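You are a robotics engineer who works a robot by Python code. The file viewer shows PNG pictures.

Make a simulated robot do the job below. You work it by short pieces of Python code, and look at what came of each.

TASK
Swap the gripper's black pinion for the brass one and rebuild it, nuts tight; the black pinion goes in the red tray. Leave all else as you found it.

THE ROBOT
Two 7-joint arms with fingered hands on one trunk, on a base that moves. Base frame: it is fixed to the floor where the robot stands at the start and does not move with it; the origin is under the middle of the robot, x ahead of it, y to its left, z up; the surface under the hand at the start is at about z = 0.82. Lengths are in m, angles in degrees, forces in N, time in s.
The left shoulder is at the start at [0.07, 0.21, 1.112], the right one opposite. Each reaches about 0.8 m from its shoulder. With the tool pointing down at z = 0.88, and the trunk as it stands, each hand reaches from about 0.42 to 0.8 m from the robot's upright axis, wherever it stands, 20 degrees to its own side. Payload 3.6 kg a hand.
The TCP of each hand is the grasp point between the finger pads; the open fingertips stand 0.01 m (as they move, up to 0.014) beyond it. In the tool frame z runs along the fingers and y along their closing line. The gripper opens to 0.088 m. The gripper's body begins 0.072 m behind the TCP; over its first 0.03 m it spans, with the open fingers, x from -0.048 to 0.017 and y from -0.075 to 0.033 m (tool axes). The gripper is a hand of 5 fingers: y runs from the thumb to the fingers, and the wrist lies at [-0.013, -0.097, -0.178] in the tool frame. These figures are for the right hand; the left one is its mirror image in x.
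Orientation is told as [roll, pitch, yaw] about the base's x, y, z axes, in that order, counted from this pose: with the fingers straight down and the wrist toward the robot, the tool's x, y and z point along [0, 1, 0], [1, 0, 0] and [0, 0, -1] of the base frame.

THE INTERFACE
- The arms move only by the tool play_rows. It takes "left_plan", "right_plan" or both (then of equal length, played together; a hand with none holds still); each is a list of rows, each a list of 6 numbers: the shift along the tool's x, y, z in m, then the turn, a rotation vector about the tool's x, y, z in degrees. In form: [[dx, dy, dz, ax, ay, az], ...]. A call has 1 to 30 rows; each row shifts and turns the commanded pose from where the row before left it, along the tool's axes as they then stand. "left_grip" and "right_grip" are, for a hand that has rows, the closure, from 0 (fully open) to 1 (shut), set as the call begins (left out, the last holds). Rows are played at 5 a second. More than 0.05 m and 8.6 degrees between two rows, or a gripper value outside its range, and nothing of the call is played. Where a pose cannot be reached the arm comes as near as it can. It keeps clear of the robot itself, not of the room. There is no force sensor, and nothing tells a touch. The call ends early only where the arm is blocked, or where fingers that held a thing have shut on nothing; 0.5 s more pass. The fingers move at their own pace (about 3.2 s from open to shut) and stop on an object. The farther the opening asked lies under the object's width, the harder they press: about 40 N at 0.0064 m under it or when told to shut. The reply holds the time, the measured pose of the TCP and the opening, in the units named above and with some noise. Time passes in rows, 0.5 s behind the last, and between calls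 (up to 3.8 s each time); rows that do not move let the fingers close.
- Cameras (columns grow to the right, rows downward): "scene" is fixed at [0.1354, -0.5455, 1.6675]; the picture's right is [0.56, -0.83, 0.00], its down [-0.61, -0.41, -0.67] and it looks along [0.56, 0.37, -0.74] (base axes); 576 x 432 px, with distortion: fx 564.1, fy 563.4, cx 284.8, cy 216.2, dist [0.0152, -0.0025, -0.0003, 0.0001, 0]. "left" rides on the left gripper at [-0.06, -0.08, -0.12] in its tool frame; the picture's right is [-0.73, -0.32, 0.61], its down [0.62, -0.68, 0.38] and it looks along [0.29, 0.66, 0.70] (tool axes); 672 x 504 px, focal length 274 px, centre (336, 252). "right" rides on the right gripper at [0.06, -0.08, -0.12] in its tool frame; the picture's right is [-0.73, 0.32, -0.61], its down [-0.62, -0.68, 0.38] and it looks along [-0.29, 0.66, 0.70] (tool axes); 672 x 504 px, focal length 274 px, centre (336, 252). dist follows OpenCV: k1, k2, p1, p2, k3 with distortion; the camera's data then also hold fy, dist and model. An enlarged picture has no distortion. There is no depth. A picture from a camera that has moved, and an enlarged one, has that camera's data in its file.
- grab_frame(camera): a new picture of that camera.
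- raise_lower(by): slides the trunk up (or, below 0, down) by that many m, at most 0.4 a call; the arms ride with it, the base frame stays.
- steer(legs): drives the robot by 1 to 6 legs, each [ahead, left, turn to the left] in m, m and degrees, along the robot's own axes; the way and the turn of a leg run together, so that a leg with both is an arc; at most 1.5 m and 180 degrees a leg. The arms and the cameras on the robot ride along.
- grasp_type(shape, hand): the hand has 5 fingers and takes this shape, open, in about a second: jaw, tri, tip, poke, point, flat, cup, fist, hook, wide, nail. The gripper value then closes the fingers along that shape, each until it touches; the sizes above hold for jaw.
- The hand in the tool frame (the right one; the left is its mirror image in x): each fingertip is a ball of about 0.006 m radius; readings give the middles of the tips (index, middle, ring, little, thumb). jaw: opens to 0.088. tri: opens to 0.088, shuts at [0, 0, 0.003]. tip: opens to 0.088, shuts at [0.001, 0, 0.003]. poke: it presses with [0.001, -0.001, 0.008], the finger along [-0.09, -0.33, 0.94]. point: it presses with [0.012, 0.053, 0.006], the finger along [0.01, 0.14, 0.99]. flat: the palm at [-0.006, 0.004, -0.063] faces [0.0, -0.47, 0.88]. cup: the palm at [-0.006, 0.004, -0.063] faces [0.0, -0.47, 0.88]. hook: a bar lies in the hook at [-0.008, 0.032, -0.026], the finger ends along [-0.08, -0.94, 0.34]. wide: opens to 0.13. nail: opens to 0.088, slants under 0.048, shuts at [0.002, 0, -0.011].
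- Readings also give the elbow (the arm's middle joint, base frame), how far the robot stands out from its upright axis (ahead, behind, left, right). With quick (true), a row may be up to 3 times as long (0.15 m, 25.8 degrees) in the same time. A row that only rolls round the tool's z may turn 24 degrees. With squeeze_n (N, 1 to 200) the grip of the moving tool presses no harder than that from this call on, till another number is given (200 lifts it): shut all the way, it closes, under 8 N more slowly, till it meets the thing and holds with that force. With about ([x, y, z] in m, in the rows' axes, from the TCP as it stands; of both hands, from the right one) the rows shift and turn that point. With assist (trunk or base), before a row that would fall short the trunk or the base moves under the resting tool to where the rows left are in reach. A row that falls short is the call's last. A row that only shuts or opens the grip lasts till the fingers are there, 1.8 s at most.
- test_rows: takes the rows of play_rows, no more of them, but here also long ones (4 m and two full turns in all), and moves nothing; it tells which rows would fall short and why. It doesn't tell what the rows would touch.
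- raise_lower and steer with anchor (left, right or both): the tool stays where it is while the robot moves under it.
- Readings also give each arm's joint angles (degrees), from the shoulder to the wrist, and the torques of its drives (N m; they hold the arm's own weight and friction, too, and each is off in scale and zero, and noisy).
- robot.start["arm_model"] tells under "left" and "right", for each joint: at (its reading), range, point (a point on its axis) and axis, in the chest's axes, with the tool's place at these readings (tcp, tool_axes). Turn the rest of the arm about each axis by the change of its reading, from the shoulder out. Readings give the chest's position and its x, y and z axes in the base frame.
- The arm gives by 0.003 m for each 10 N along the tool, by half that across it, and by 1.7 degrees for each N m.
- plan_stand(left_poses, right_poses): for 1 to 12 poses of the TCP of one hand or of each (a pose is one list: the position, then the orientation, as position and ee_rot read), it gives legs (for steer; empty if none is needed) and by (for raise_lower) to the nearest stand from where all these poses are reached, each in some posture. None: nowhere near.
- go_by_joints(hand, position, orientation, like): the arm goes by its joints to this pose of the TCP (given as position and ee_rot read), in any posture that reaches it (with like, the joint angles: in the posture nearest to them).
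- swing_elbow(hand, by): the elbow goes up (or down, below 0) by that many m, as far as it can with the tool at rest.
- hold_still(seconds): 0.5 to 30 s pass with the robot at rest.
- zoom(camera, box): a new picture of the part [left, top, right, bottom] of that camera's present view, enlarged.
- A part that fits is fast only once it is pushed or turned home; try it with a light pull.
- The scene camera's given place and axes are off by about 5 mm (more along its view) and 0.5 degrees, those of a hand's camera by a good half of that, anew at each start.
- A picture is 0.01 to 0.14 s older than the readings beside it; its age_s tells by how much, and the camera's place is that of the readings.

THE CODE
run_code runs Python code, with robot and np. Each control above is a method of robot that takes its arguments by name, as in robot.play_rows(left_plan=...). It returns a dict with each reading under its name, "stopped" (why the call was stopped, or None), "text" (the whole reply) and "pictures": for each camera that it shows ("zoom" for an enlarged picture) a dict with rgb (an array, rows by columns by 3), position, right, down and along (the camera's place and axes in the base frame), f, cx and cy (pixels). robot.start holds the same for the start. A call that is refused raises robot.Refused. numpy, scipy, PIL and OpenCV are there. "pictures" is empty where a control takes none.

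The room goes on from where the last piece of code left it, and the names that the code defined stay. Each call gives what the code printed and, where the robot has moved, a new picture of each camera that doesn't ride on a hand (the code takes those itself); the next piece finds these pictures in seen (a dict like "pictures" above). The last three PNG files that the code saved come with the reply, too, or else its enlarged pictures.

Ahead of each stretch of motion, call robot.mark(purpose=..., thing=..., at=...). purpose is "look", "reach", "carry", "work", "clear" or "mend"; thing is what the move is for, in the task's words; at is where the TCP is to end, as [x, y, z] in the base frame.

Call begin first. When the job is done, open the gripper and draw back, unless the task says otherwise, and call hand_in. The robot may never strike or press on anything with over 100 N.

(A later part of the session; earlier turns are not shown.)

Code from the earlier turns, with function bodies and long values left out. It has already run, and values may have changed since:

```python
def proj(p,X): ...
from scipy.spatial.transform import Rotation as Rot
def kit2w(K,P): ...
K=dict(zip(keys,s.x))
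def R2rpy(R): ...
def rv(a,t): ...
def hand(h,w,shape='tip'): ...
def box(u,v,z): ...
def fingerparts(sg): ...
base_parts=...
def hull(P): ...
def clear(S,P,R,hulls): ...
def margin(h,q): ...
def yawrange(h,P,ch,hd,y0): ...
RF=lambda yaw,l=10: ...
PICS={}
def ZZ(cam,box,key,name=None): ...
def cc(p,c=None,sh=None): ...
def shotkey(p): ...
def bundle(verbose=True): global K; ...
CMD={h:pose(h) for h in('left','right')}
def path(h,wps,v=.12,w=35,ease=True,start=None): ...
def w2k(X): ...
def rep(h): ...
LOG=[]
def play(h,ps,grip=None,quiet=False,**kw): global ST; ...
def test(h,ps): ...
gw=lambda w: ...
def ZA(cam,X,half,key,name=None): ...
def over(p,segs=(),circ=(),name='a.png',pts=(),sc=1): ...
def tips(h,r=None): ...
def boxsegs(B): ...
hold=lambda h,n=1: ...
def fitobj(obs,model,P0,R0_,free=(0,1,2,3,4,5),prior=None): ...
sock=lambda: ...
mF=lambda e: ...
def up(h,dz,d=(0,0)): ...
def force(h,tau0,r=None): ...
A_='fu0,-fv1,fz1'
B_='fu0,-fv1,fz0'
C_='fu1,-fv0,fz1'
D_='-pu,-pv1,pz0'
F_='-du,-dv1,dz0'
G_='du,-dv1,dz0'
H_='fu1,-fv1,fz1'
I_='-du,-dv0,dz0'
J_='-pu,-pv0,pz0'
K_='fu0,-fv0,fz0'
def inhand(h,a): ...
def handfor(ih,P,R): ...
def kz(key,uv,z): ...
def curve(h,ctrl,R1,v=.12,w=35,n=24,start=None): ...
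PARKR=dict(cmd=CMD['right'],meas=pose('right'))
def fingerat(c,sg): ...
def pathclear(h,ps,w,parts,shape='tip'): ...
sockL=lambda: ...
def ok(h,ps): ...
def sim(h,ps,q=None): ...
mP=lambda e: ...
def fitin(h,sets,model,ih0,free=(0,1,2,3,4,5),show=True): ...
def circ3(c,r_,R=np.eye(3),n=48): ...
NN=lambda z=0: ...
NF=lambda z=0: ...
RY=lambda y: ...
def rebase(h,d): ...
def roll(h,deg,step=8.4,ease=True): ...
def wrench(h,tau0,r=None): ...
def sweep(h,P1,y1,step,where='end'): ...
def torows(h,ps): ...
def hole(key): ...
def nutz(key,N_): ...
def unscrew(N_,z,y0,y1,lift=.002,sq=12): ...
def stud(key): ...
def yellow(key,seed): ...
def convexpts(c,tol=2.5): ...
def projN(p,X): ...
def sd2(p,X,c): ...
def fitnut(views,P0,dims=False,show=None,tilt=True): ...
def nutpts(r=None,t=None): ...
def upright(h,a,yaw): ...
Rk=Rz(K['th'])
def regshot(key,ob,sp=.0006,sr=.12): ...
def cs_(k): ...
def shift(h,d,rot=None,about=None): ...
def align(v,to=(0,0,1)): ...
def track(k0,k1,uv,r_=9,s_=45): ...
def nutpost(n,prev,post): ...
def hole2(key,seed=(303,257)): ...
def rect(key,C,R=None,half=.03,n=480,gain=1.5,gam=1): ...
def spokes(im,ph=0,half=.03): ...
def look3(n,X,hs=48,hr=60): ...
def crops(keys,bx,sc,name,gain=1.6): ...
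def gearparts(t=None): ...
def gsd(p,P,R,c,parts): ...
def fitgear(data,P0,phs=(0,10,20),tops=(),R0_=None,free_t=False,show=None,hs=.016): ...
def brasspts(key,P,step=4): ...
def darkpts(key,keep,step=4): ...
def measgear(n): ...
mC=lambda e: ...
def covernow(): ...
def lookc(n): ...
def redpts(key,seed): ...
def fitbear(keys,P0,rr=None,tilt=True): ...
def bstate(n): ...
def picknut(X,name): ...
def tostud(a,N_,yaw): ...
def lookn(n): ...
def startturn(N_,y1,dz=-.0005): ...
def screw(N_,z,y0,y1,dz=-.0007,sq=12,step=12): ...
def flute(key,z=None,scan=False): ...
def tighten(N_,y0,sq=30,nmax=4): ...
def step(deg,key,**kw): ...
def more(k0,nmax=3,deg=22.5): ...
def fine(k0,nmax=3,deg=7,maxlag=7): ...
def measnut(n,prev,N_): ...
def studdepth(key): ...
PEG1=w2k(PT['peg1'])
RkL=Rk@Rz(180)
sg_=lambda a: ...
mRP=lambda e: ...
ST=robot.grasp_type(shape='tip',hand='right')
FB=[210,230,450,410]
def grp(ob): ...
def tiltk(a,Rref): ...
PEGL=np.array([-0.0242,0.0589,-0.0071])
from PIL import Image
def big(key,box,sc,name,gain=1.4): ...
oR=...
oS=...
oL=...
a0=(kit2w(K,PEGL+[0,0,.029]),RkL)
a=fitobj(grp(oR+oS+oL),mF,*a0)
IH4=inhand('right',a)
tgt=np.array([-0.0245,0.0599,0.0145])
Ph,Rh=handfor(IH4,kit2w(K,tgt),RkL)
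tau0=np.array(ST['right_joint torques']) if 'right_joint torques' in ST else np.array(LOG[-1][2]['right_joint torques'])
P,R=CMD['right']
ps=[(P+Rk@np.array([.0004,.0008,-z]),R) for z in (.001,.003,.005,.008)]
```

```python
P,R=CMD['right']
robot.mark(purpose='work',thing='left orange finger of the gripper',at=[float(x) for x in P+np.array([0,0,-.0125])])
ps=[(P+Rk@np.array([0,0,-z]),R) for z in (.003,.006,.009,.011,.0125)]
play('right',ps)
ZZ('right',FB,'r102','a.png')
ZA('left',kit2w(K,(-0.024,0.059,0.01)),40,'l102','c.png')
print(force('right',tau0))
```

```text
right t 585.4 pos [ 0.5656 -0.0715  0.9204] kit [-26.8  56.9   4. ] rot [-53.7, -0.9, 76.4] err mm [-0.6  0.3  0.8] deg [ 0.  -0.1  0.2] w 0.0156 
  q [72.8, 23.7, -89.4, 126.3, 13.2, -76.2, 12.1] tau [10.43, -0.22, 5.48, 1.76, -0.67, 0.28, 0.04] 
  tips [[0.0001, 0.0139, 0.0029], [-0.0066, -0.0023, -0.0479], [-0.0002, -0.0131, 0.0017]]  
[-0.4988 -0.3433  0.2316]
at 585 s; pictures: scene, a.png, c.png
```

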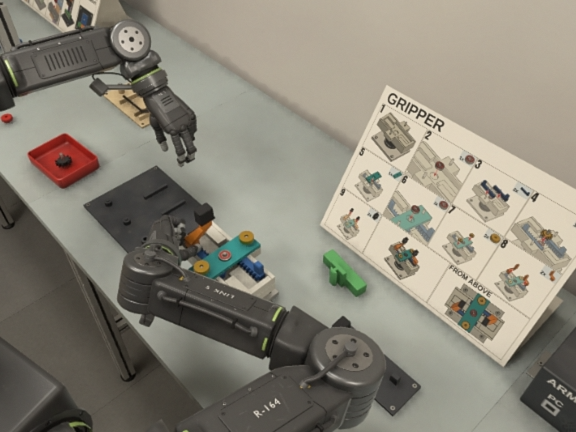

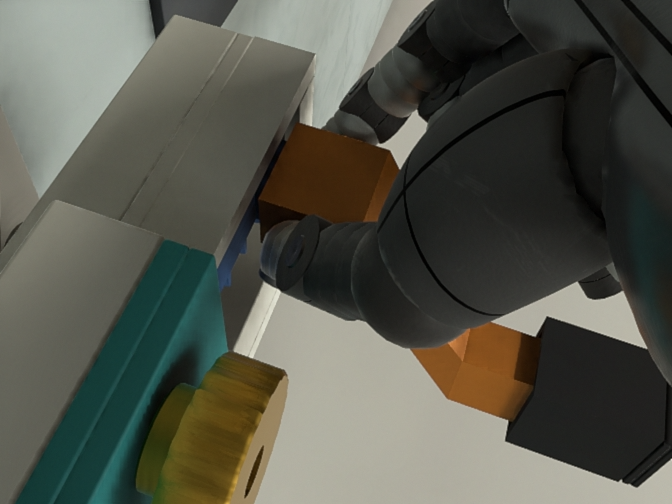

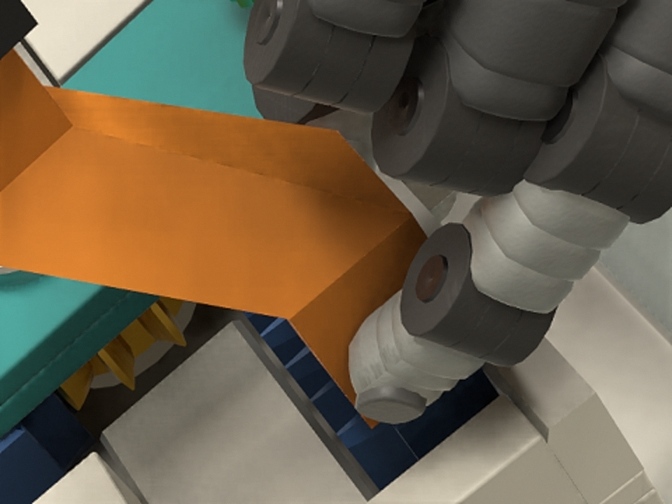

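```python
P,R=CMD['right']; Pseat=P.copy()
ps=[(P+Rk@np.array([.0003,0,-z]),R) for z in (.0005,.001,.002,.003,.004)]
play('right',ps,grip=1.0,squeeze_n=28)
ZZ('right',FB,'r103','a.png')
ZA('left',kit2w(K,(-0.024,0.059,0.01)),40,'l103','c.png')
print(force('right',tau0))
```

```text
right t 586.8 pos [ 0.5665 -0.0711  0.919 ] kit [-26.1  57.5   2.6] rot [-54.0, -0.9, 76.4] err mm [-0.   0.8  3.4] deg [-0.1 -0.4  0.2] w 0.0143 
  q [72.4, 23.7, -89.6, 126.0, 12.5, -75.8, 12.1] tau [7.91, -0.91, 3.46, 0.48, 0.31, 0.33, 0.06] 
  tips [[0.0001, 0.0139, 0.0029], [-0.0066, -0.0023, -0.0479], [-0.0005, -0.0123, 0.002]]  
[ 0.8842  2.1196 -6.7501]
at 587 s; pictures: scene, a.png, c.png
```

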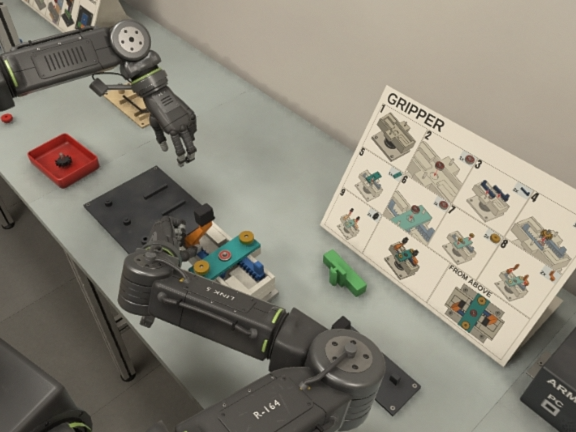

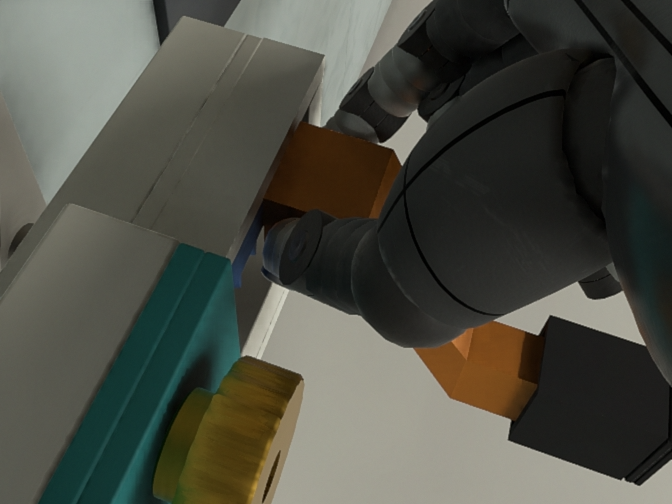

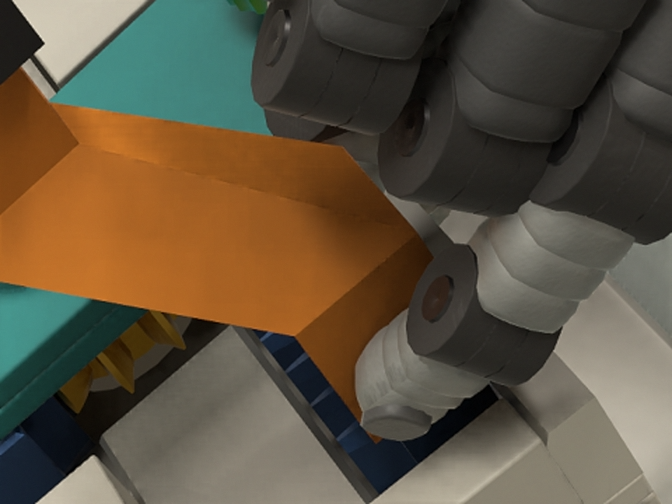

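```python
P,R=CMD['right']
ps=[(P+Rk@np.array([0,0,-z]),R) for z in (.0015,.003,.0045)]
play('right',ps)
ZZ('right',FB,'r104','a.png')
ZA('left',kit2w(K,(-0.024,0.059,0.01)),40,'l104','c.png')
ZA('scene',kit2w(K,(-0.012,0.05,0.035)),48,'s104','b.png')
print(force('right',tau0))
```

```text
right t 587.6 pos [ 0.5663 -0.0719  0.9188] kit [-26.1  56.6   2.4] rot [-54.1, -1.1, 76.3] err mm [-0.2 -0.   7.7] deg [ 0.1 -0.5  0.1] w 0.0142 
  q [72.0, 23.7, -89.7, 125.9, 11.7, -75.8, 12.4] tau [4.55, -0.31, -0.06, 1.17, 1.78, 0.22, 0.26] 
  tips [[0.0001, 0.0139, 0.0029], [-0.0066, -0.0023, -0.0479], [-0.0018, -0.012, 0.0021]]  
[ -2.8625  -0.092  -13.1209]
at 588 s; pictures: scene, a.png, c.png, b.png
```

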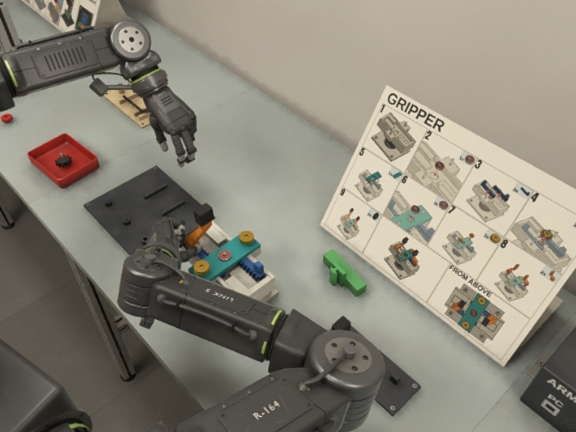

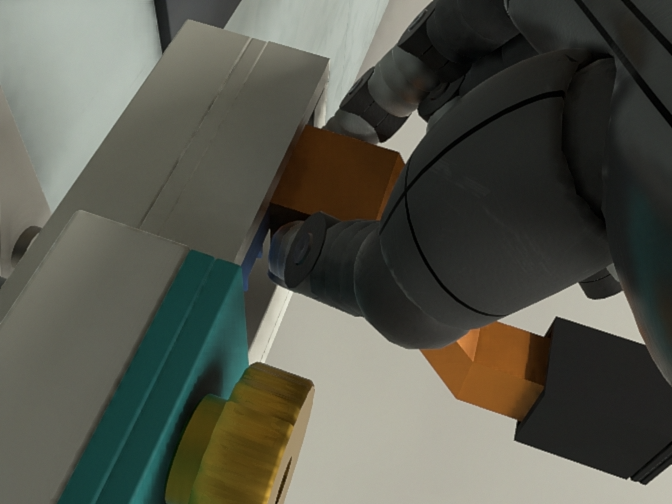

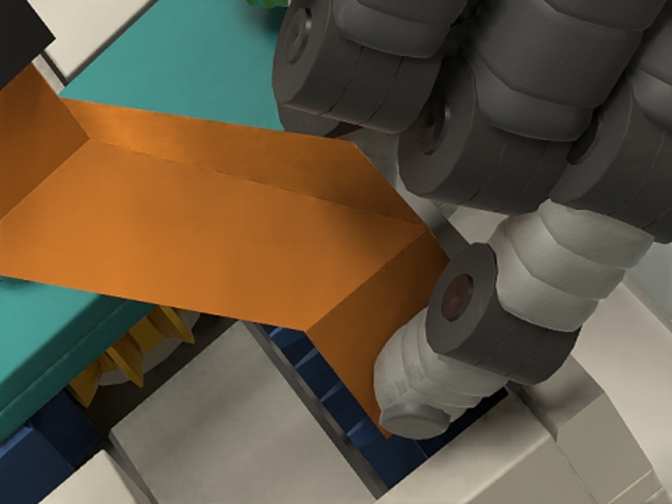

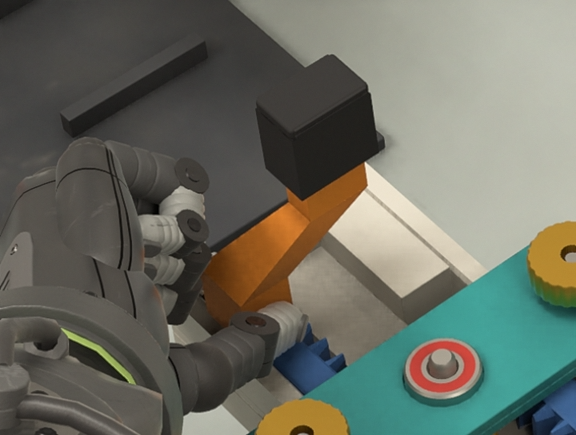

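```python
oS=[('s104','du,-dv0,dz0',303,201),('s104','-du,-dv0,dz0',378,152),('s104','du,-dv1,dz0',266,171),('s104','pu,-pv0,pz0',310,222),('s104','-pu,-pv0,pz0',367,186),('s104','pu,-pv1,pz0',289,204),('s104','fu1,-fv1,fz1',202,272),('s104','fu1,-fv0,fz1',244,309),('s104','fu0,-fv0,fz1',291,280)]
print(np.round(proj(cs_('s104'),kit2w(K,(0,0,K['hs'])))))
ZA('left',kit2w(K,(0,0,0)),100,'l105','c.png')
ZZ('right',[200,200,400,450],'r105','a.png')
print([k for k in PICS][:60])
```

```text
[442. 356.]
['r2', 'l2k', 'l2m', 's2', 'zr', 'zr2', 'zr3', 'zl', 'zl2', 'zs1', 'zs2', 'zs4', 'zs6', 'R0', 'R3', 'r3', 'r3p', 's3p', 's3h', 'r4p', 'r5', 's5', 'r6', 's6', 'r7', 's7', 'r7b', 'r8', 's8', 'r9', 's9', 'r9b', 'r10', 's10', 'r11', 's11', 's12', 'r13', 'r14', 's14', 's14p', 'r14b', 'l14', 'r15', 'l15', 's15', 'r16', 'r17', 'l17', 's17', 'r18', 's18', 'r19', 's19', 's20', 'r20', 'r21', 's21', 'l22', 'L22']
at 588 s; pictures: c.png, a.png
```

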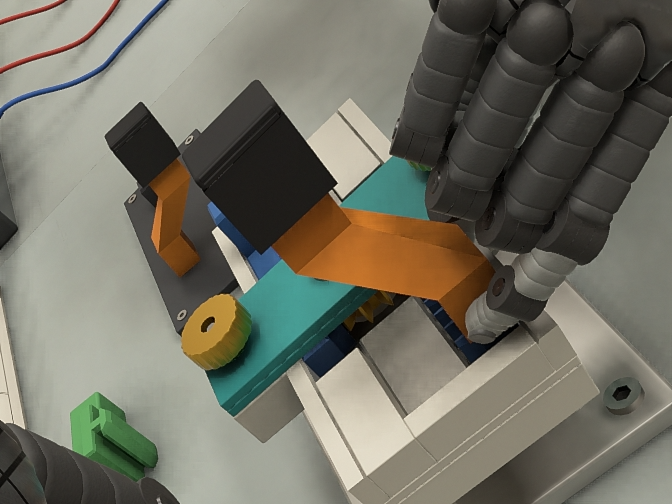

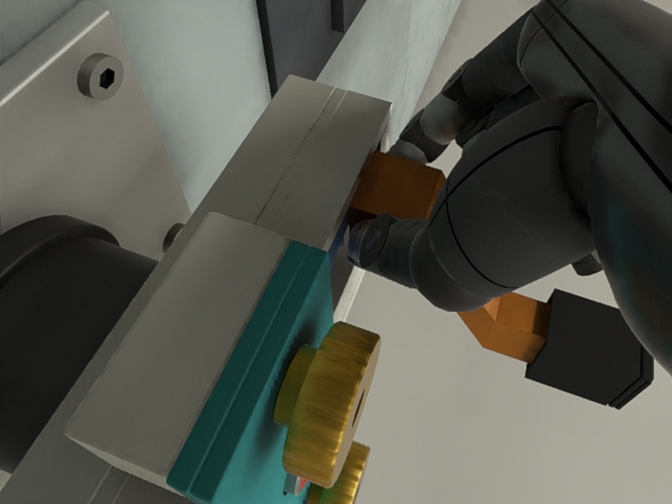

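```python
regshot('l105',[('n,0,hn',207,326),('-bu,bv,bz',621.5,394),('-hu,-hv,hz',349,98),('-hu,hv,hz',558,326)])
regshot('r105',[('-hu,hv,hz',391,102),('-n,0,hn',358,409),('-bu,bv,bz',107,78)])
oL=[('l105','pu,-pv1,pz0',353,223),('l105','-pu,-pv1,pz0',297,274),('l105','fu1,-fv0,fz1',453,223),('l105','fu0,-fv1,fz1',437,300),('l105','du,-dv1,dz0',337,185),('l105','-du,-dv1,dz0',260,254)]
oR=[('r105',H_,443,170),('r105','fu1,-fv1,fz0',376,151),('r105','fu1,-fv0,fz0',350,205),('r105','pu,-pv0,pz0',496,322),('r105',J_,483,348),('r105',I_,525,377),('r105',G_,555,289)]
a0=(kit2w(K,PEGL),RkL)
for nm,o in [('all',oR+oS+oL),('R',oR),('S+L',oS+oL),('R+L',oR+oL)]:
    a=fitobj(grp(o),mF,*a0); print(nm,tiltk(a,RkL))
for k in ['r14','r15','r16','r17']:
    print(k,np.round(w2k(PICS[k]['position'])*1000))
Image.fromarray(PICS['r16']['rgb']).save('a.png');Image.fromarray(PICS['r15']['rgb']).save('b.png')
```

```text
l105 shot [-0.2 -0.3 -0.1] [ 0.05 -0.02 -0.02] res [-0.2 -0.8  0.7 -0.1 -0.3  0.4 -0.4  0. ]
r105 shot [-0.1  0.3 -0.6] [-0.03 -0.03  0.01] res [ 1.2  0.5 -0.   0.1 -1.2 -0.3]
shift mm [-0.8 -0.8 -0.3] rot [-0.5 -0.   0.6] sd [0.3 0.3 0.1] [0.4 0.3 0.5] rms 1.8
all (array([-25.03,  58.11,  -7.44]), array([-0.5 , -0.01,  0.59]))
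shift mm [0.9 0.9 0.1] rot [-0.5  0.4 -0.6] sd [1.6 1.  0.2] [1.  1.1 1.1] rms 0.4
R (array([-23.3 ,  59.79,  -7.04]), array([-0.46,  0.45, -0.56]))
shift mm [-0.4 -2.2 -0.9] rot [-2.1 -0.5  0. ] sd [0.3 0.4 0.2] [0.6 0.3 0.6] rms 1.1
S+L (array([-24.55,  56.66,  -7.97]), array([-2.11, -0.5 ,  0.01]))
shift mm [-0.9 -0.3  0.1] rot [-0.6  0.5  0. ] sd [0.3 0.3 0.2] [0.6 0.4 0.8] rms 1.4
R+L (array([-25.09,  58.61,  -7.01]), array([-0.64,  0.48,  0.02]))
r14 [-200.  -25.   59.]
r15 [-160.  -26.   24.]
r16 [-158.  -25.   25.]
r17 [-159.  -26.   57.]
at 588 s; pictures: a.png, b.png
```

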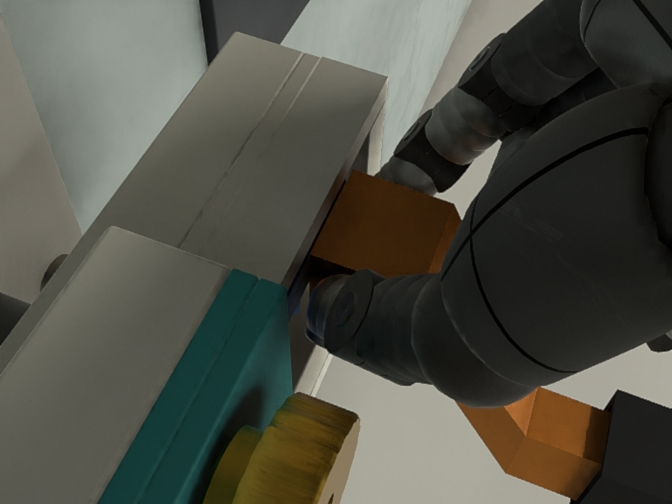

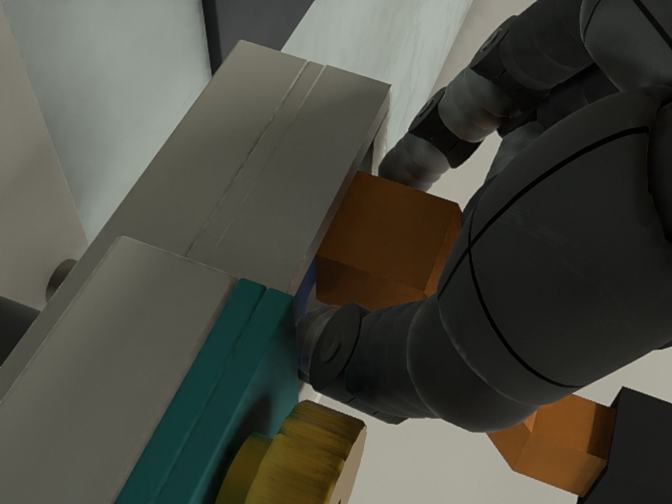

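```python
P,R=CMD['right']
z0=w2k(P)[2]
ps=[(P+np.array([0,0,z-z0]),R) for z in (-.002,.001,.003,.0045,.0058)]
play('right',ps)
ZZ('right',FB,'r106','a.png')
ZA('left',kit2w(K,(-0.024,0.059,0.01)),40,'l106','c.png')
ZA('scene',kit2w(K,(-0.012,0.05,0.035)),48,'s106','b.png')
print(force('right',tau0))
```

```text
right t 588.9 pos [ 0.5672 -0.072   0.9217] kit [-25.2  56.7   5.3] rot [-53.7, -0.7, 76.4] err mm [ 0.7 -0.1 -0.5] deg [-0.2 -0.   0.2] w 0.0142 
  q [72.6, 23.7, -89.1, 126.3, 13.3, -76.3, 11.8] tau [11.5, -1.97, 6.68, 2.64, -1.01, 0.27, -0.01] 
  tips [[0.0001, 0.0139, 0.0029], [-0.0066, -0.0023, -0.0479], [0.001, -0.0121, 0.0023]]  
[-2.5702 -1.6423  4.0615]
at 589 s; pictures: scene, a.png, c.png, b.png
```

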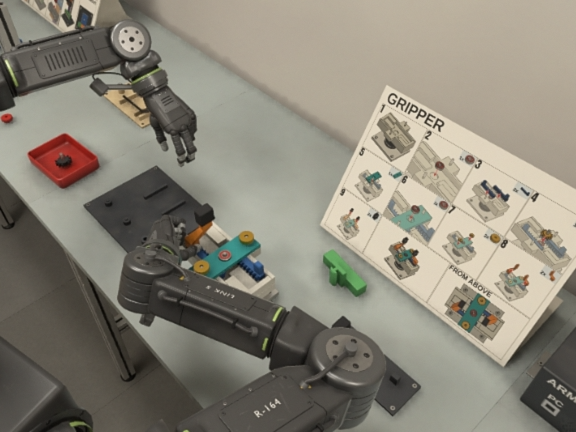

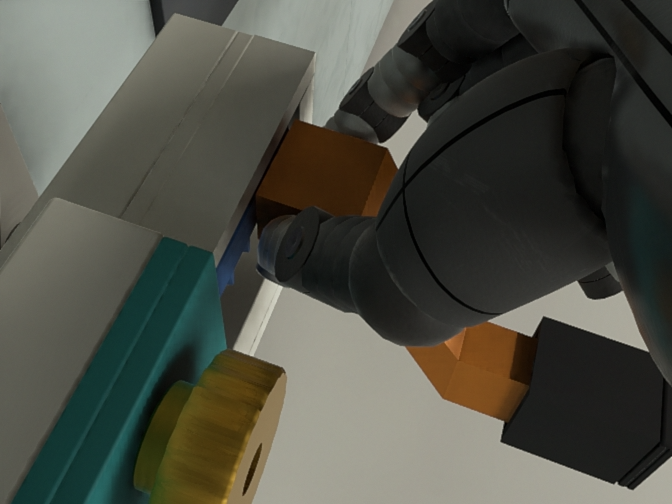

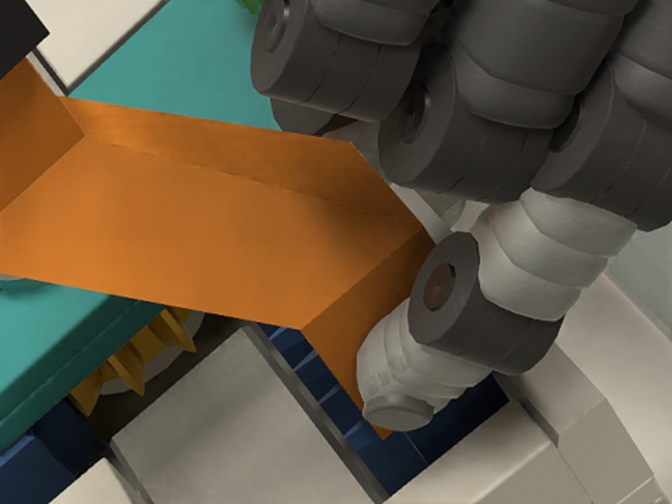

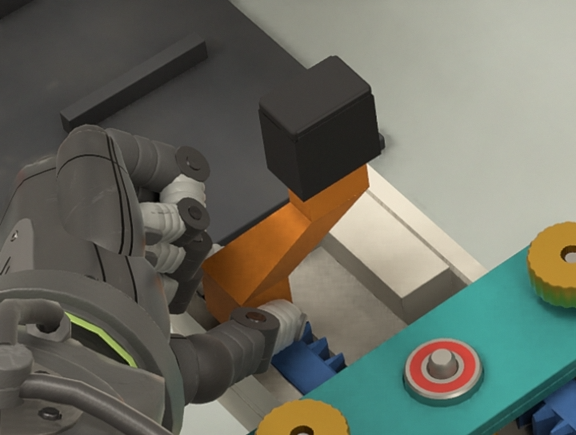

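```python
crops(['l104','l106'],[220,290,540,504],2,'a.png',2.2)
crops(['s104','s106'],[200,240,400,420],3,'b.png',1.6)
crops(['r102','r104','r106'],[200,90,330,300],3,'c.png',2.4)
for uv in [(341,362),(322,344),(310,222),(244,309),(442,358),(400,297)]:
    print(uv,track('s104','s106',uv,7,12))
```

```text
(341, 362) [340.6182 362.1088]
(322, 344) [321.3854 342.9807]
(310, 222) [311.2613 222.3108]
(244, 309) [246.335  305.2251]
(442, 358) [441.9921 358.2122]
(400, 297) [400.1582 296.9195]
at 589 s; pictures: a.png, b.png, c.png
```

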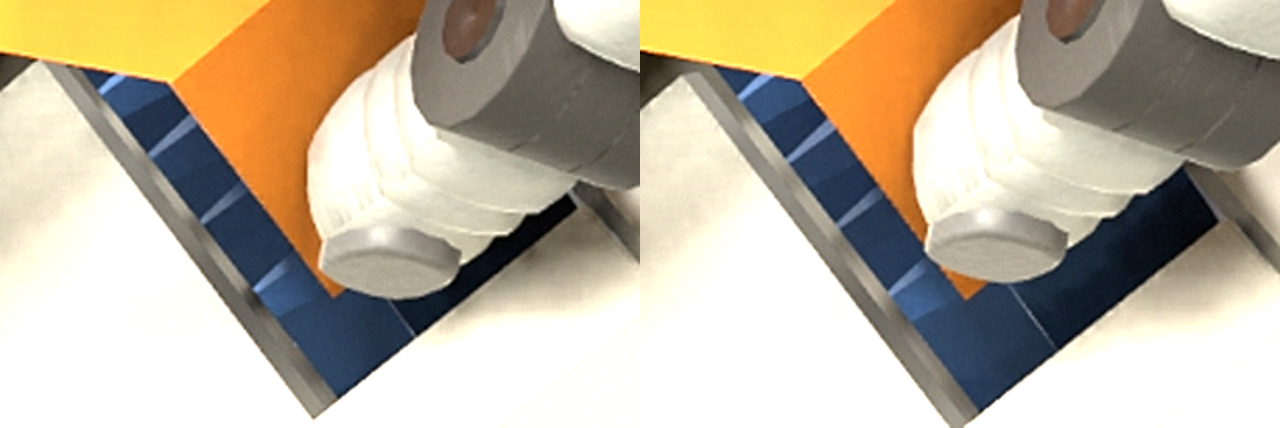

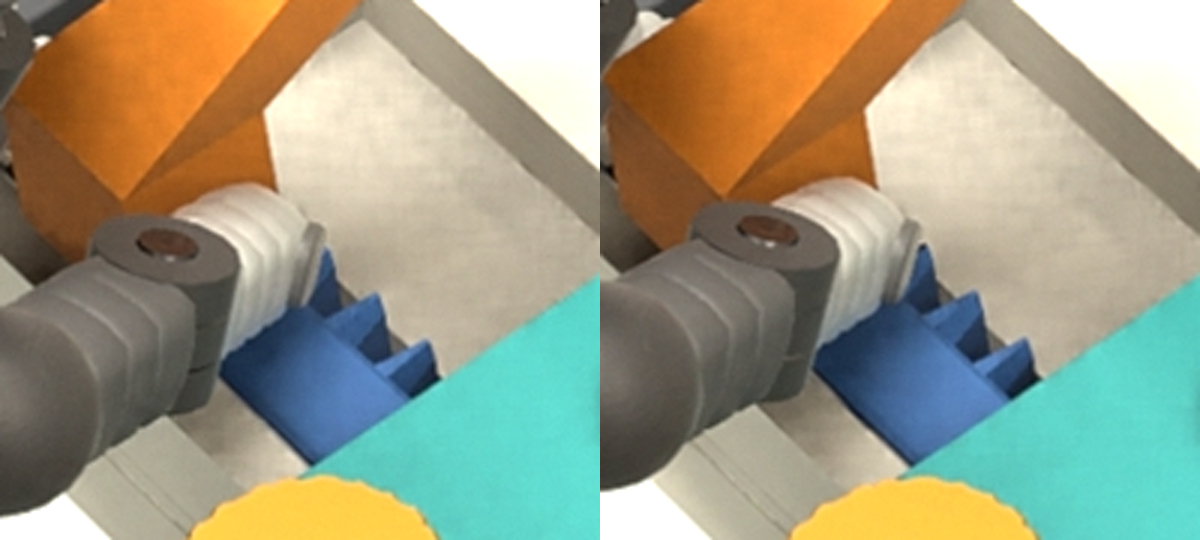

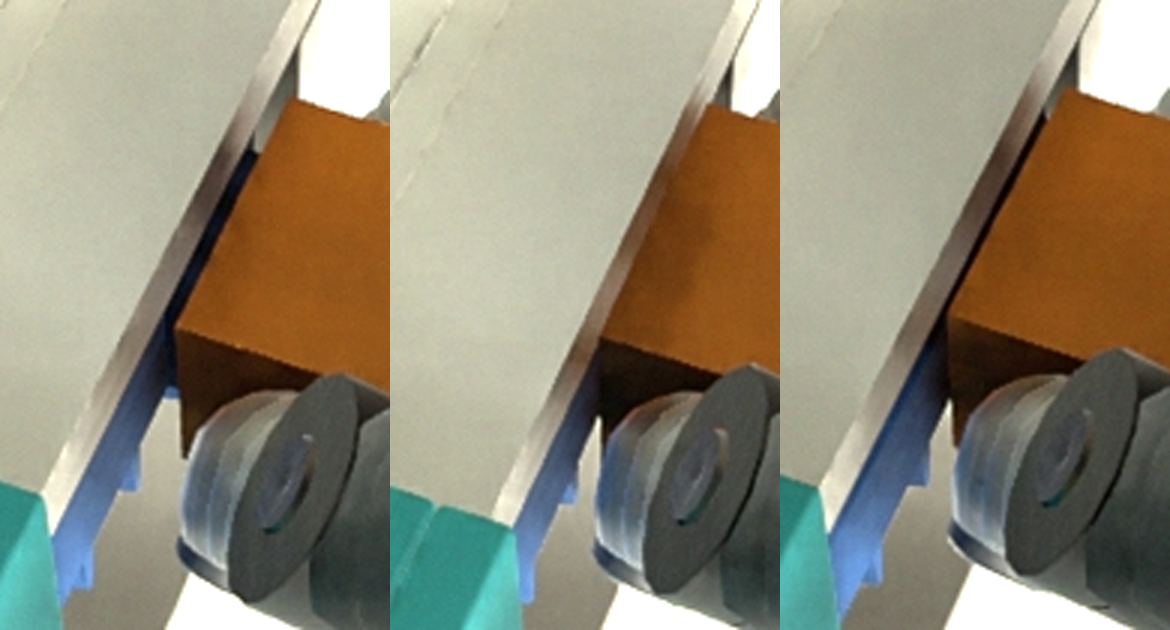

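```python
ZA('left',kit2w(K,PEG1+[-.01,0,.03]),56,'l107','a.png')
ZA('scene',kit2w(K,PEG1+[-.01,0,.03]),48,'s107','b.png')
ks=[k for k in PICS if k[0]=='s' or k.startswith('zs')]
for k in ks:
    uv=proj(PICS[k],kit2w(K,PEG1+[-.015,0.005,.03]))
    if 0<uv[0]<576 and 0<uv[1]<432: print(k,np.round(uv),round(PICS[k]['f']))
```

```text
zs6 [169.  78.] 2341
s3p [222. 116.] 2711
s10 [254. 235.] 3388
s11 [254. 235.] 3388
s12 [254. 235.] 3388
s14p [204. 145.] 2543
s18 [ 2. 43.] 3391
s19 [ 2. 43.] 3391
s20 [ 2. 43.] 3391
s94 [ 2. 43.] 3391
s97 [ 2. 25.] 3391
s107 [278. 211.] 3385
at 589 s; pictures: a.png, b.png
```

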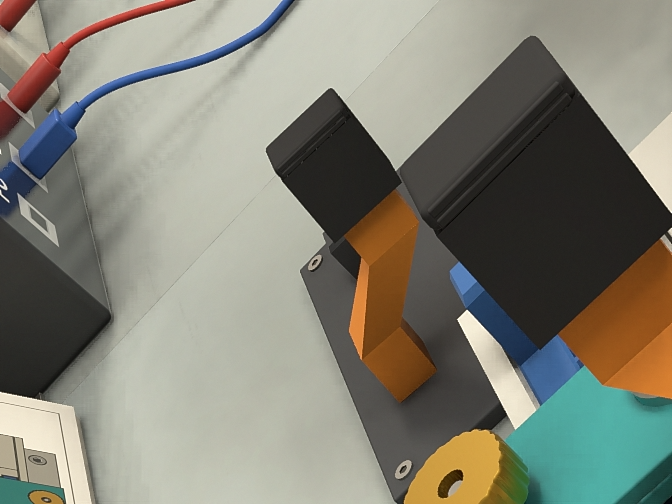

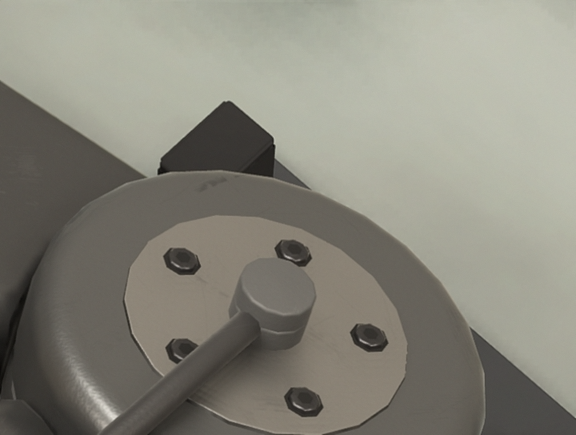

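```python
big('s14p',[120,20,320,280],4,'a.png')
big('l107',[260,160,460,420],4,'b.png')
big('r95f',[330,150,500,250],7,'c.png')
```

```text
at 589 s; pictures: a.png, b.png, c.png
```

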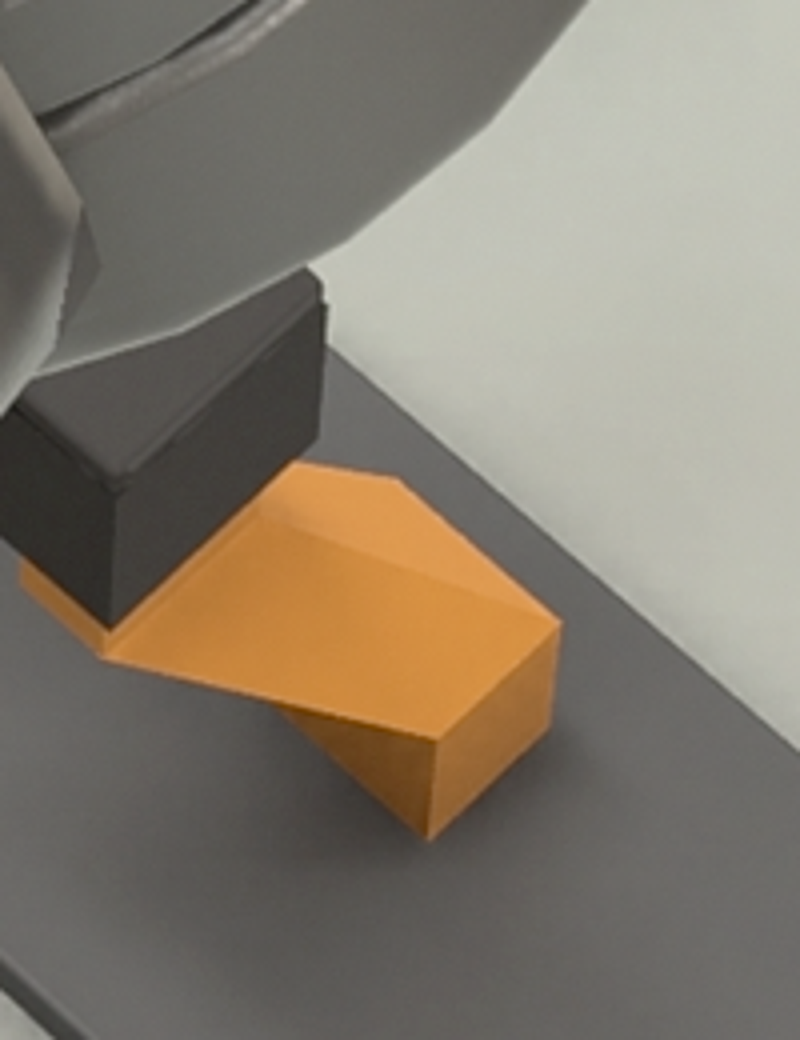

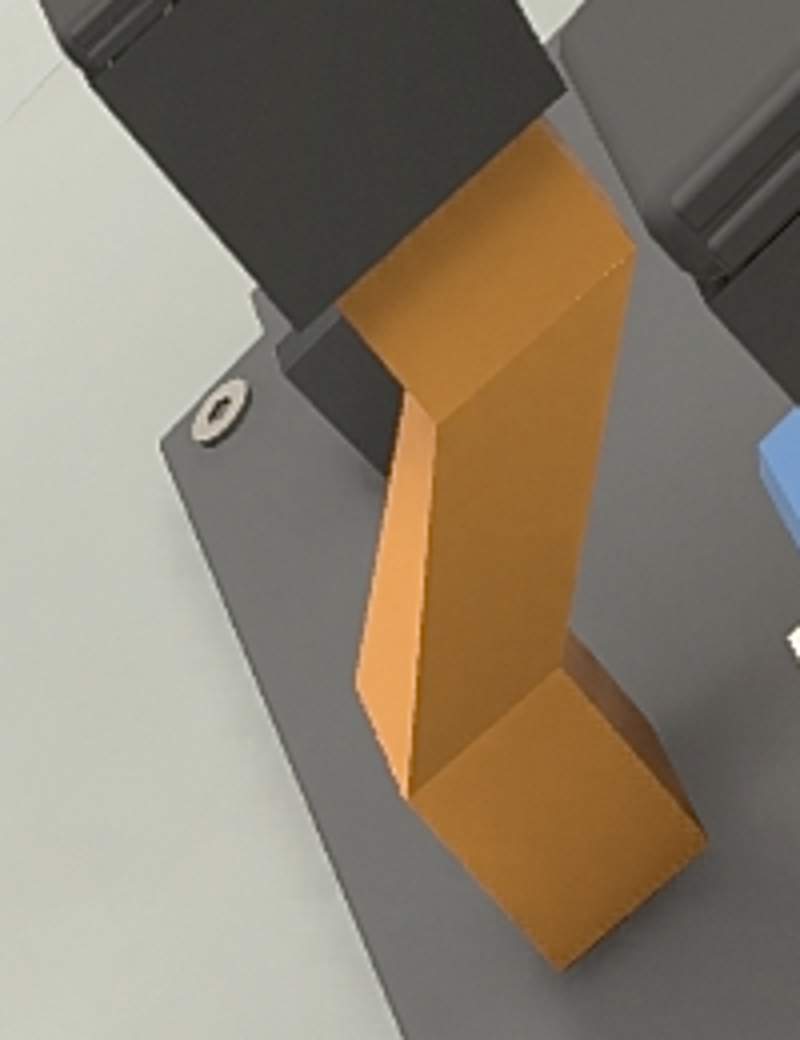

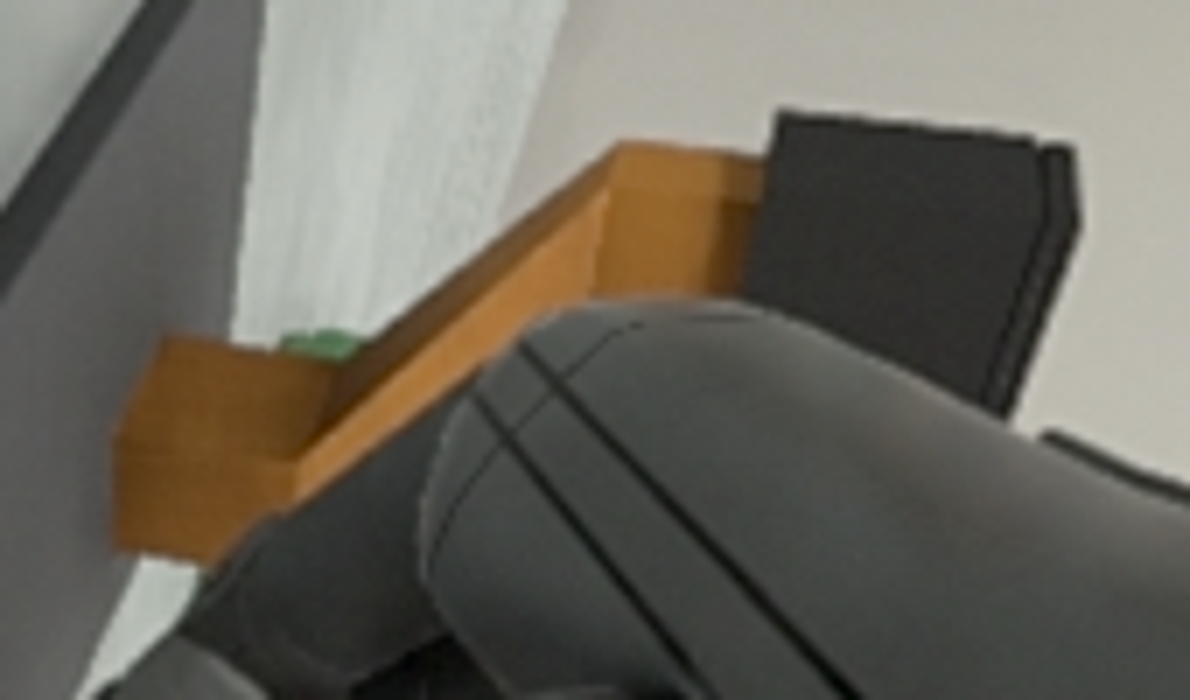

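```python
oS=[('s14p',F_,147.2,178),('s14p',G_,200,129.5),('s14p',D_,145.5,184.5),('s14p',A_,229,205.2),('s14p',H_,260.5,175.5),('s14p',C_,219.5,139.5),('s14p',B_,227.2,230),('s14p','fu1,-fv1,fz0',257.7,201.5)]
oL=[('l107','du,-dv0,dz0',334.7,243.5),('l107',I_,402,182.5),('l107','pu,-pv0,pz0',369.5,266.2),('l107',J_,418.7,222.5),('l107',C_,361.7,359.7),('l107','fu0,-fv0,fz1',400.5,326.5),('l107','fu1,-fv0,fz0',400.2,402.7),('l107',K_,437,370.5),('l107',H_,348.7,331.5)]
oR=[('r95f',K_,353.6,198),('r95f',B_,346.3,212.9),('r95f','fu1,-fv1,fz0',346.6,228.6),('r95f',A_,372.6,216),('r95f',J_,418.6,170.3),('r95f',I_,441.1,165.4)]
a0=(kit2w(K,PEG1+[0,0,-.0145]),Rk)
for nm,o in [('S+R',oS+oR),('S+L',oS+oL),('all',oR+oS+oL)]:
    a=fitobj(grp(o),mF,*a0); print(nm,tiltk(a,Rk))
aR=a
print(PEG1,PARKR)
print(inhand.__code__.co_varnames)
Pp,Rp=PARKR[0],PARKR[1]
print(np.round(Rp.T@(aR[0]-Pp),4))
```

```text
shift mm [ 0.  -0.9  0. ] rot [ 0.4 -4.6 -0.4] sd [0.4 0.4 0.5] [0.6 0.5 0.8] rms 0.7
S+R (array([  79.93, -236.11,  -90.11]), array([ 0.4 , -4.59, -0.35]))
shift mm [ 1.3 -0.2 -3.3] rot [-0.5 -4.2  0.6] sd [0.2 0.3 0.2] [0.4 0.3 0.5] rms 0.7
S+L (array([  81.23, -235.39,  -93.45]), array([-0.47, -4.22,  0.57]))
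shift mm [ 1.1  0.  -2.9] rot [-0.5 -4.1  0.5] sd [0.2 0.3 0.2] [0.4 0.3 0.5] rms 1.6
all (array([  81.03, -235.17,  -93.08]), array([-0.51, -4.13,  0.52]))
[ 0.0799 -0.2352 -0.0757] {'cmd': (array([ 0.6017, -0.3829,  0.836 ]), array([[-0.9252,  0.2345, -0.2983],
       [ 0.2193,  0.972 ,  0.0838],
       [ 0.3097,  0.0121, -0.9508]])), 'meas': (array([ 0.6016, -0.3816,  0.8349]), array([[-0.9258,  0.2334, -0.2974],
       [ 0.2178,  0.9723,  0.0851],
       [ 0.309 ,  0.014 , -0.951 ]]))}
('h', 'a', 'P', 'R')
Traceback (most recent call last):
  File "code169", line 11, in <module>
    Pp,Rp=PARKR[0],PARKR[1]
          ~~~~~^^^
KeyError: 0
at 589 s; pictures: none, as the robot has not moved
```

```python
aR=(kit2w(K,(0.0802,-0.2358,-0.0903)),aR[1])
partsL=base_parts+fingerat(PEGL,-1)
def rotparts(parts,c,Rr): return [(p-c)@Rr.T+c for p in parts]
cR=np.array([0.0802,-0.2358,-0.0903])
parkR=rotparts(fingerat(cR,1),cR,Rot.from_rotvec([0,np.radians(-4.3),0]).as_matrix())
P,R=CMD['right']
Prel=P+np.array([0,0,0.003-w2k(P)[2]])
Rg=RF(90,12)
Pg=kit2w(K,(0.0812,-0.2360,-0.0795))
Ppre=Pg+Rk@np.array([.012,0,.03])
ctrl=[Prel+Rk@np.array([-.05,0,.04]),Prel+Rk@np.array([-.075,-.02,.075]),kit2w(K,(0.0,-0.10,0.07)),kit2w(K,(0.14,-0.19,0.07)),Ppre+Rk@np.array([.025,-0.003,.06]),Ppre]
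ps=curve('right',ctrl,Rg,v=0.15,w=35,start=(Prel,R))
print(len(ps))
c=pathclear('right',ps,0.030,partsL+parkR)
for (P_,R_),cc_ in zip(ps,c): print(np.round(w2k(P_)*1000),np.round(R2rpy(R_)),np.round(cc_.min()*1000),cc_.argmin())
print(ok('right',[(Prel,R)]+ps))
print(np.round(sim('right',ps))[::3])
```

```text
16
min clear mm [12.  6.  9. 38. 35.  2. -1. 21. 16. 10. 10. 23. 20.] rows [ 0  0  0  6 15  0  0  0  3 15 15 15 15] 16
[-37.  56.  12.] [-52.  -1.  76.] -1.0 6
[-55.  47.  33.] [-47.  -1.  76.] 9.0 2
[-57.  23.  49.] [-41.  -1.  76.] 25.0 2
[-46.  -3.  57.] [-36.  -1.  76.] 16.0 8
[-31. -28.  61.] [-31.  -1.  76.] 29.0 8
[-13. -52.  62.] [-27.  -0.  76.] 38.0 2
[  5. -75.  62.] [-23.  -0.  76.] 38.0 2
[ 23. -98.  60.] [-19.  -0.  76.] 50.0 2
[  42. -121.   56.] [-15.  -0.  76.] 55.0 0
[  60. -143.   51.] [-11.  -0.  76.] 46.0 12
[  77. -166.   43.] [-7. -0. 76.] 37.0 12
[  92. -189.   32.] [-3. -0. 76.] 25.0 12
[ 103. -210.   15.] [ 2. -0. 76.] 34.0 12
[ 106. -227.   -9.] [ 7. -0. 76.] 35.0 12
[  99. -235.  -36.] [11. -0. 76.] 23.0 10
[  93. -236.  -49.] [12. -0. 76.] 10.0 10
True
[[ 73.  23. -88. 127.  15. -78.  13.  44. -42. 103.]
 [ 77.  35. -75. 133.  46. -75.   9.  42. -48. 106.]
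 [ 77.  50. -68. 125.  72. -65.  -9.  37. -55. 107.]
 [ 75.  56. -65. 107.  94. -66. -32.  35. -57. 107.]
 [ 72.  54. -64.  84. 108. -77. -50.  36. -56. 106.]
 [ 66.  53. -66.  75. 113. -80. -56.  35. -56. 104.]]
at 589 s; pictures: scene
```

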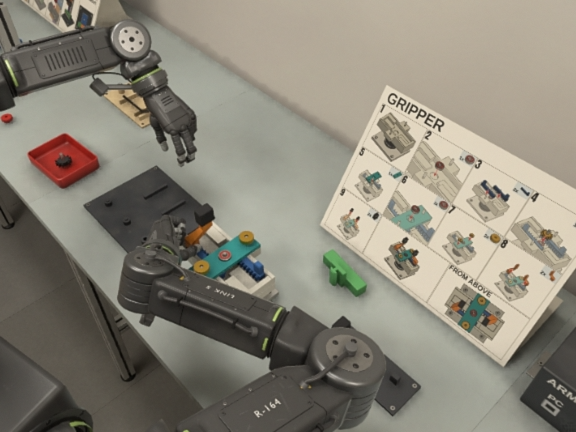

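```python
from scipy.spatial.transform import Slerp
def resched(ps,R0_,R1_,i0,i1):
    sl=Slerp([0,1],Rot.from_matrix([R0_,R1_]))
    out=[]
    for i,(P_,_) in enumerate(ps):
        t=np.clip((i-i0)/(i1-i0),0,1); t=0.5*t+0.5*(3*t*t-2*t**3)
        out.append((P_,sl(t).as_matrix()))
    return out
ctrl=[Prel+Rk@np.array([-.035,0,.028]),Prel+Rk@np.array([-.06,0.008,.045]),Prel+Rk@np.array([-.075,-.03,.07]),kit2w(K,(0.0,-0.10,0.07)),kit2w(K,(0.15,-0.19,0.07)),Ppre+Rk@np.array([.025,-0.003,.055]),Ppre]
ps=curve('right',ctrl,Rg,v=0.14,w=30,start=(Prel,R))
ps=resched(ps,R,Rg,1,len(ps)-2)
c=pathclear('right',[(Prel,R)]+ps,0.030,partsL+parkR)
for (P_,R_),cc_ in zip([(Prel,R)]+ps,c): print(np.round(w2k(P_)*1000),np.round(R2rpy(R_)),np.round(cc_.min()*1000),cc_.argmin())
print(ok('right',[(Prel,R)]+ps))
```

```text
min clear mm [ 2.  5.  7. 36. 35.  3. -1. 10.  7. 10. 10. 23. 20.] rows [ 0  0  0  8 18  0  1  0  0 18 18 18 18] 19
[-26.  57.   3.] [-54.  -1.  76.] -0.0 6
[-37.  57.  12.] [-54.  -1.  76.] -1.0 6
[-56.  54.  29.] [-54.  -1.  76.] 9.0 2
[-64.  43.  41.] [-51.  -1.  76.] 18.0 2
[-61.  23.  51.] [-48.  -1.  76.] 27.0 2
[-49.  -1.  56.] [-44.  -1.  76.] 23.0 8
[-34. -24.  59.] [-39.  -1.  76.] 27.0 8
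[-18. -46.  60.] [-34.  -1.  76.] 37.0 2
[ -1. -67.  60.] [-29.  -1.  76.] 36.0 2
[ 16. -88.  58.] [-24.  -0.  76.] 43.0 2
[  33. -109.   56.] [-18.  -0.  76.] 54.0 0
[  51. -130.   51.] [-13.  -0.  76.] 50.0 0
[  67. -151.   46.] [-7. -0. 76.] 40.0 12
[  83. -172.   38.] [-3. -0. 76.] 31.0 12
[  97. -192.   26.] [ 2. -0. 76.] 29.0 12
[ 106. -212.   10.] [ 6. -0. 76.] 36.0 12
[ 106. -228.  -12.] [ 9. -0. 76.] 35.0 12
[  99. -235.  -37.] [12. -0. 76.] 22.0 9
[  93. -236.  -49.] [12. -0. 76.] 10.0 10
True
at 589 s; pictures: scene
```

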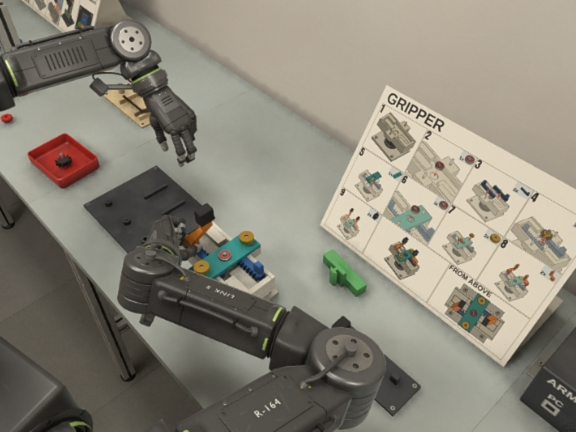

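```python
robot.mark(purpose='clear',thing='left orange finger of the gripper',at=[float(x) for x in ps[1][0]])
d=Rk@np.array([0,.001,0])
okk=play('right',[(Prel,R),(Prel,R),(Prel+d*.5,R),(Prel+d,R)],grip=gw(0.031))
print(LOG[-1][2]['right_width'])
if okk and LOG[-1][2]['right_width']>0.026:
    robot.mark(purpose='reach',thing='right orange finger of the gripper',at=[float(x) for x in Pg])
    ps2=[(p+(d if i<3 else 0),r_) for i,(p,r_) in enumerate(ps)]
    play('right',ps2)
    ZZ('right',[170,170,450,380],'r108','a.png')
    ZA('scene',kit2w(K,PEG1+[-.01,0,.02]),48,'s108','b.png')
    ZA('left',kit2w(K,(0,0,0.02)),110,'l108','c.png')
```

```text
right t 590.3 pos [ 0.5672 -0.0709  0.9204] kit [-25.4  57.8   4. ] rot [-53.8, -0.8, 76.5] err mm [0.4 0.  1. ] deg [-0.1 -0.2  0.3] w 0.0312 
  q [72.4, 23.7, -89.2, 126.1, 13.0, -76.0, 11.8] tau [10.85, -0.89, 5.55, 1.56, -0.6, 0.21, 0.02] 
  tips [[0.0009, 0.0227, 0.002], [-0.0065, -0.004, -0.0422], [0.0002, -0.0231, 0.002]]  
0.0312
right t 595.2 pos [ 0.6148 -0.384   0.8685] kit [  94.4 -235.3  -47.9] rot [12.0, 0.1, 76.7] err mm [1.3 0.4 1.6] deg [-0.1  0.   0.3] w 0.0319 
  q [83.4, 55.2, -92.4, 75.9, 126.6, -71.6, -61.2] tau [12.14, 0.23, 6.01, 0.43, 0.39, 0.13, 0.05] 
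  tips [[0.0009, 0.0227, 0.002], [-0.0069, -0.0036, -0.0398], [0.0002, -0.0221, 0.0032]]
at 595 s; pictures: scene, a.png, b.png, c.png
```

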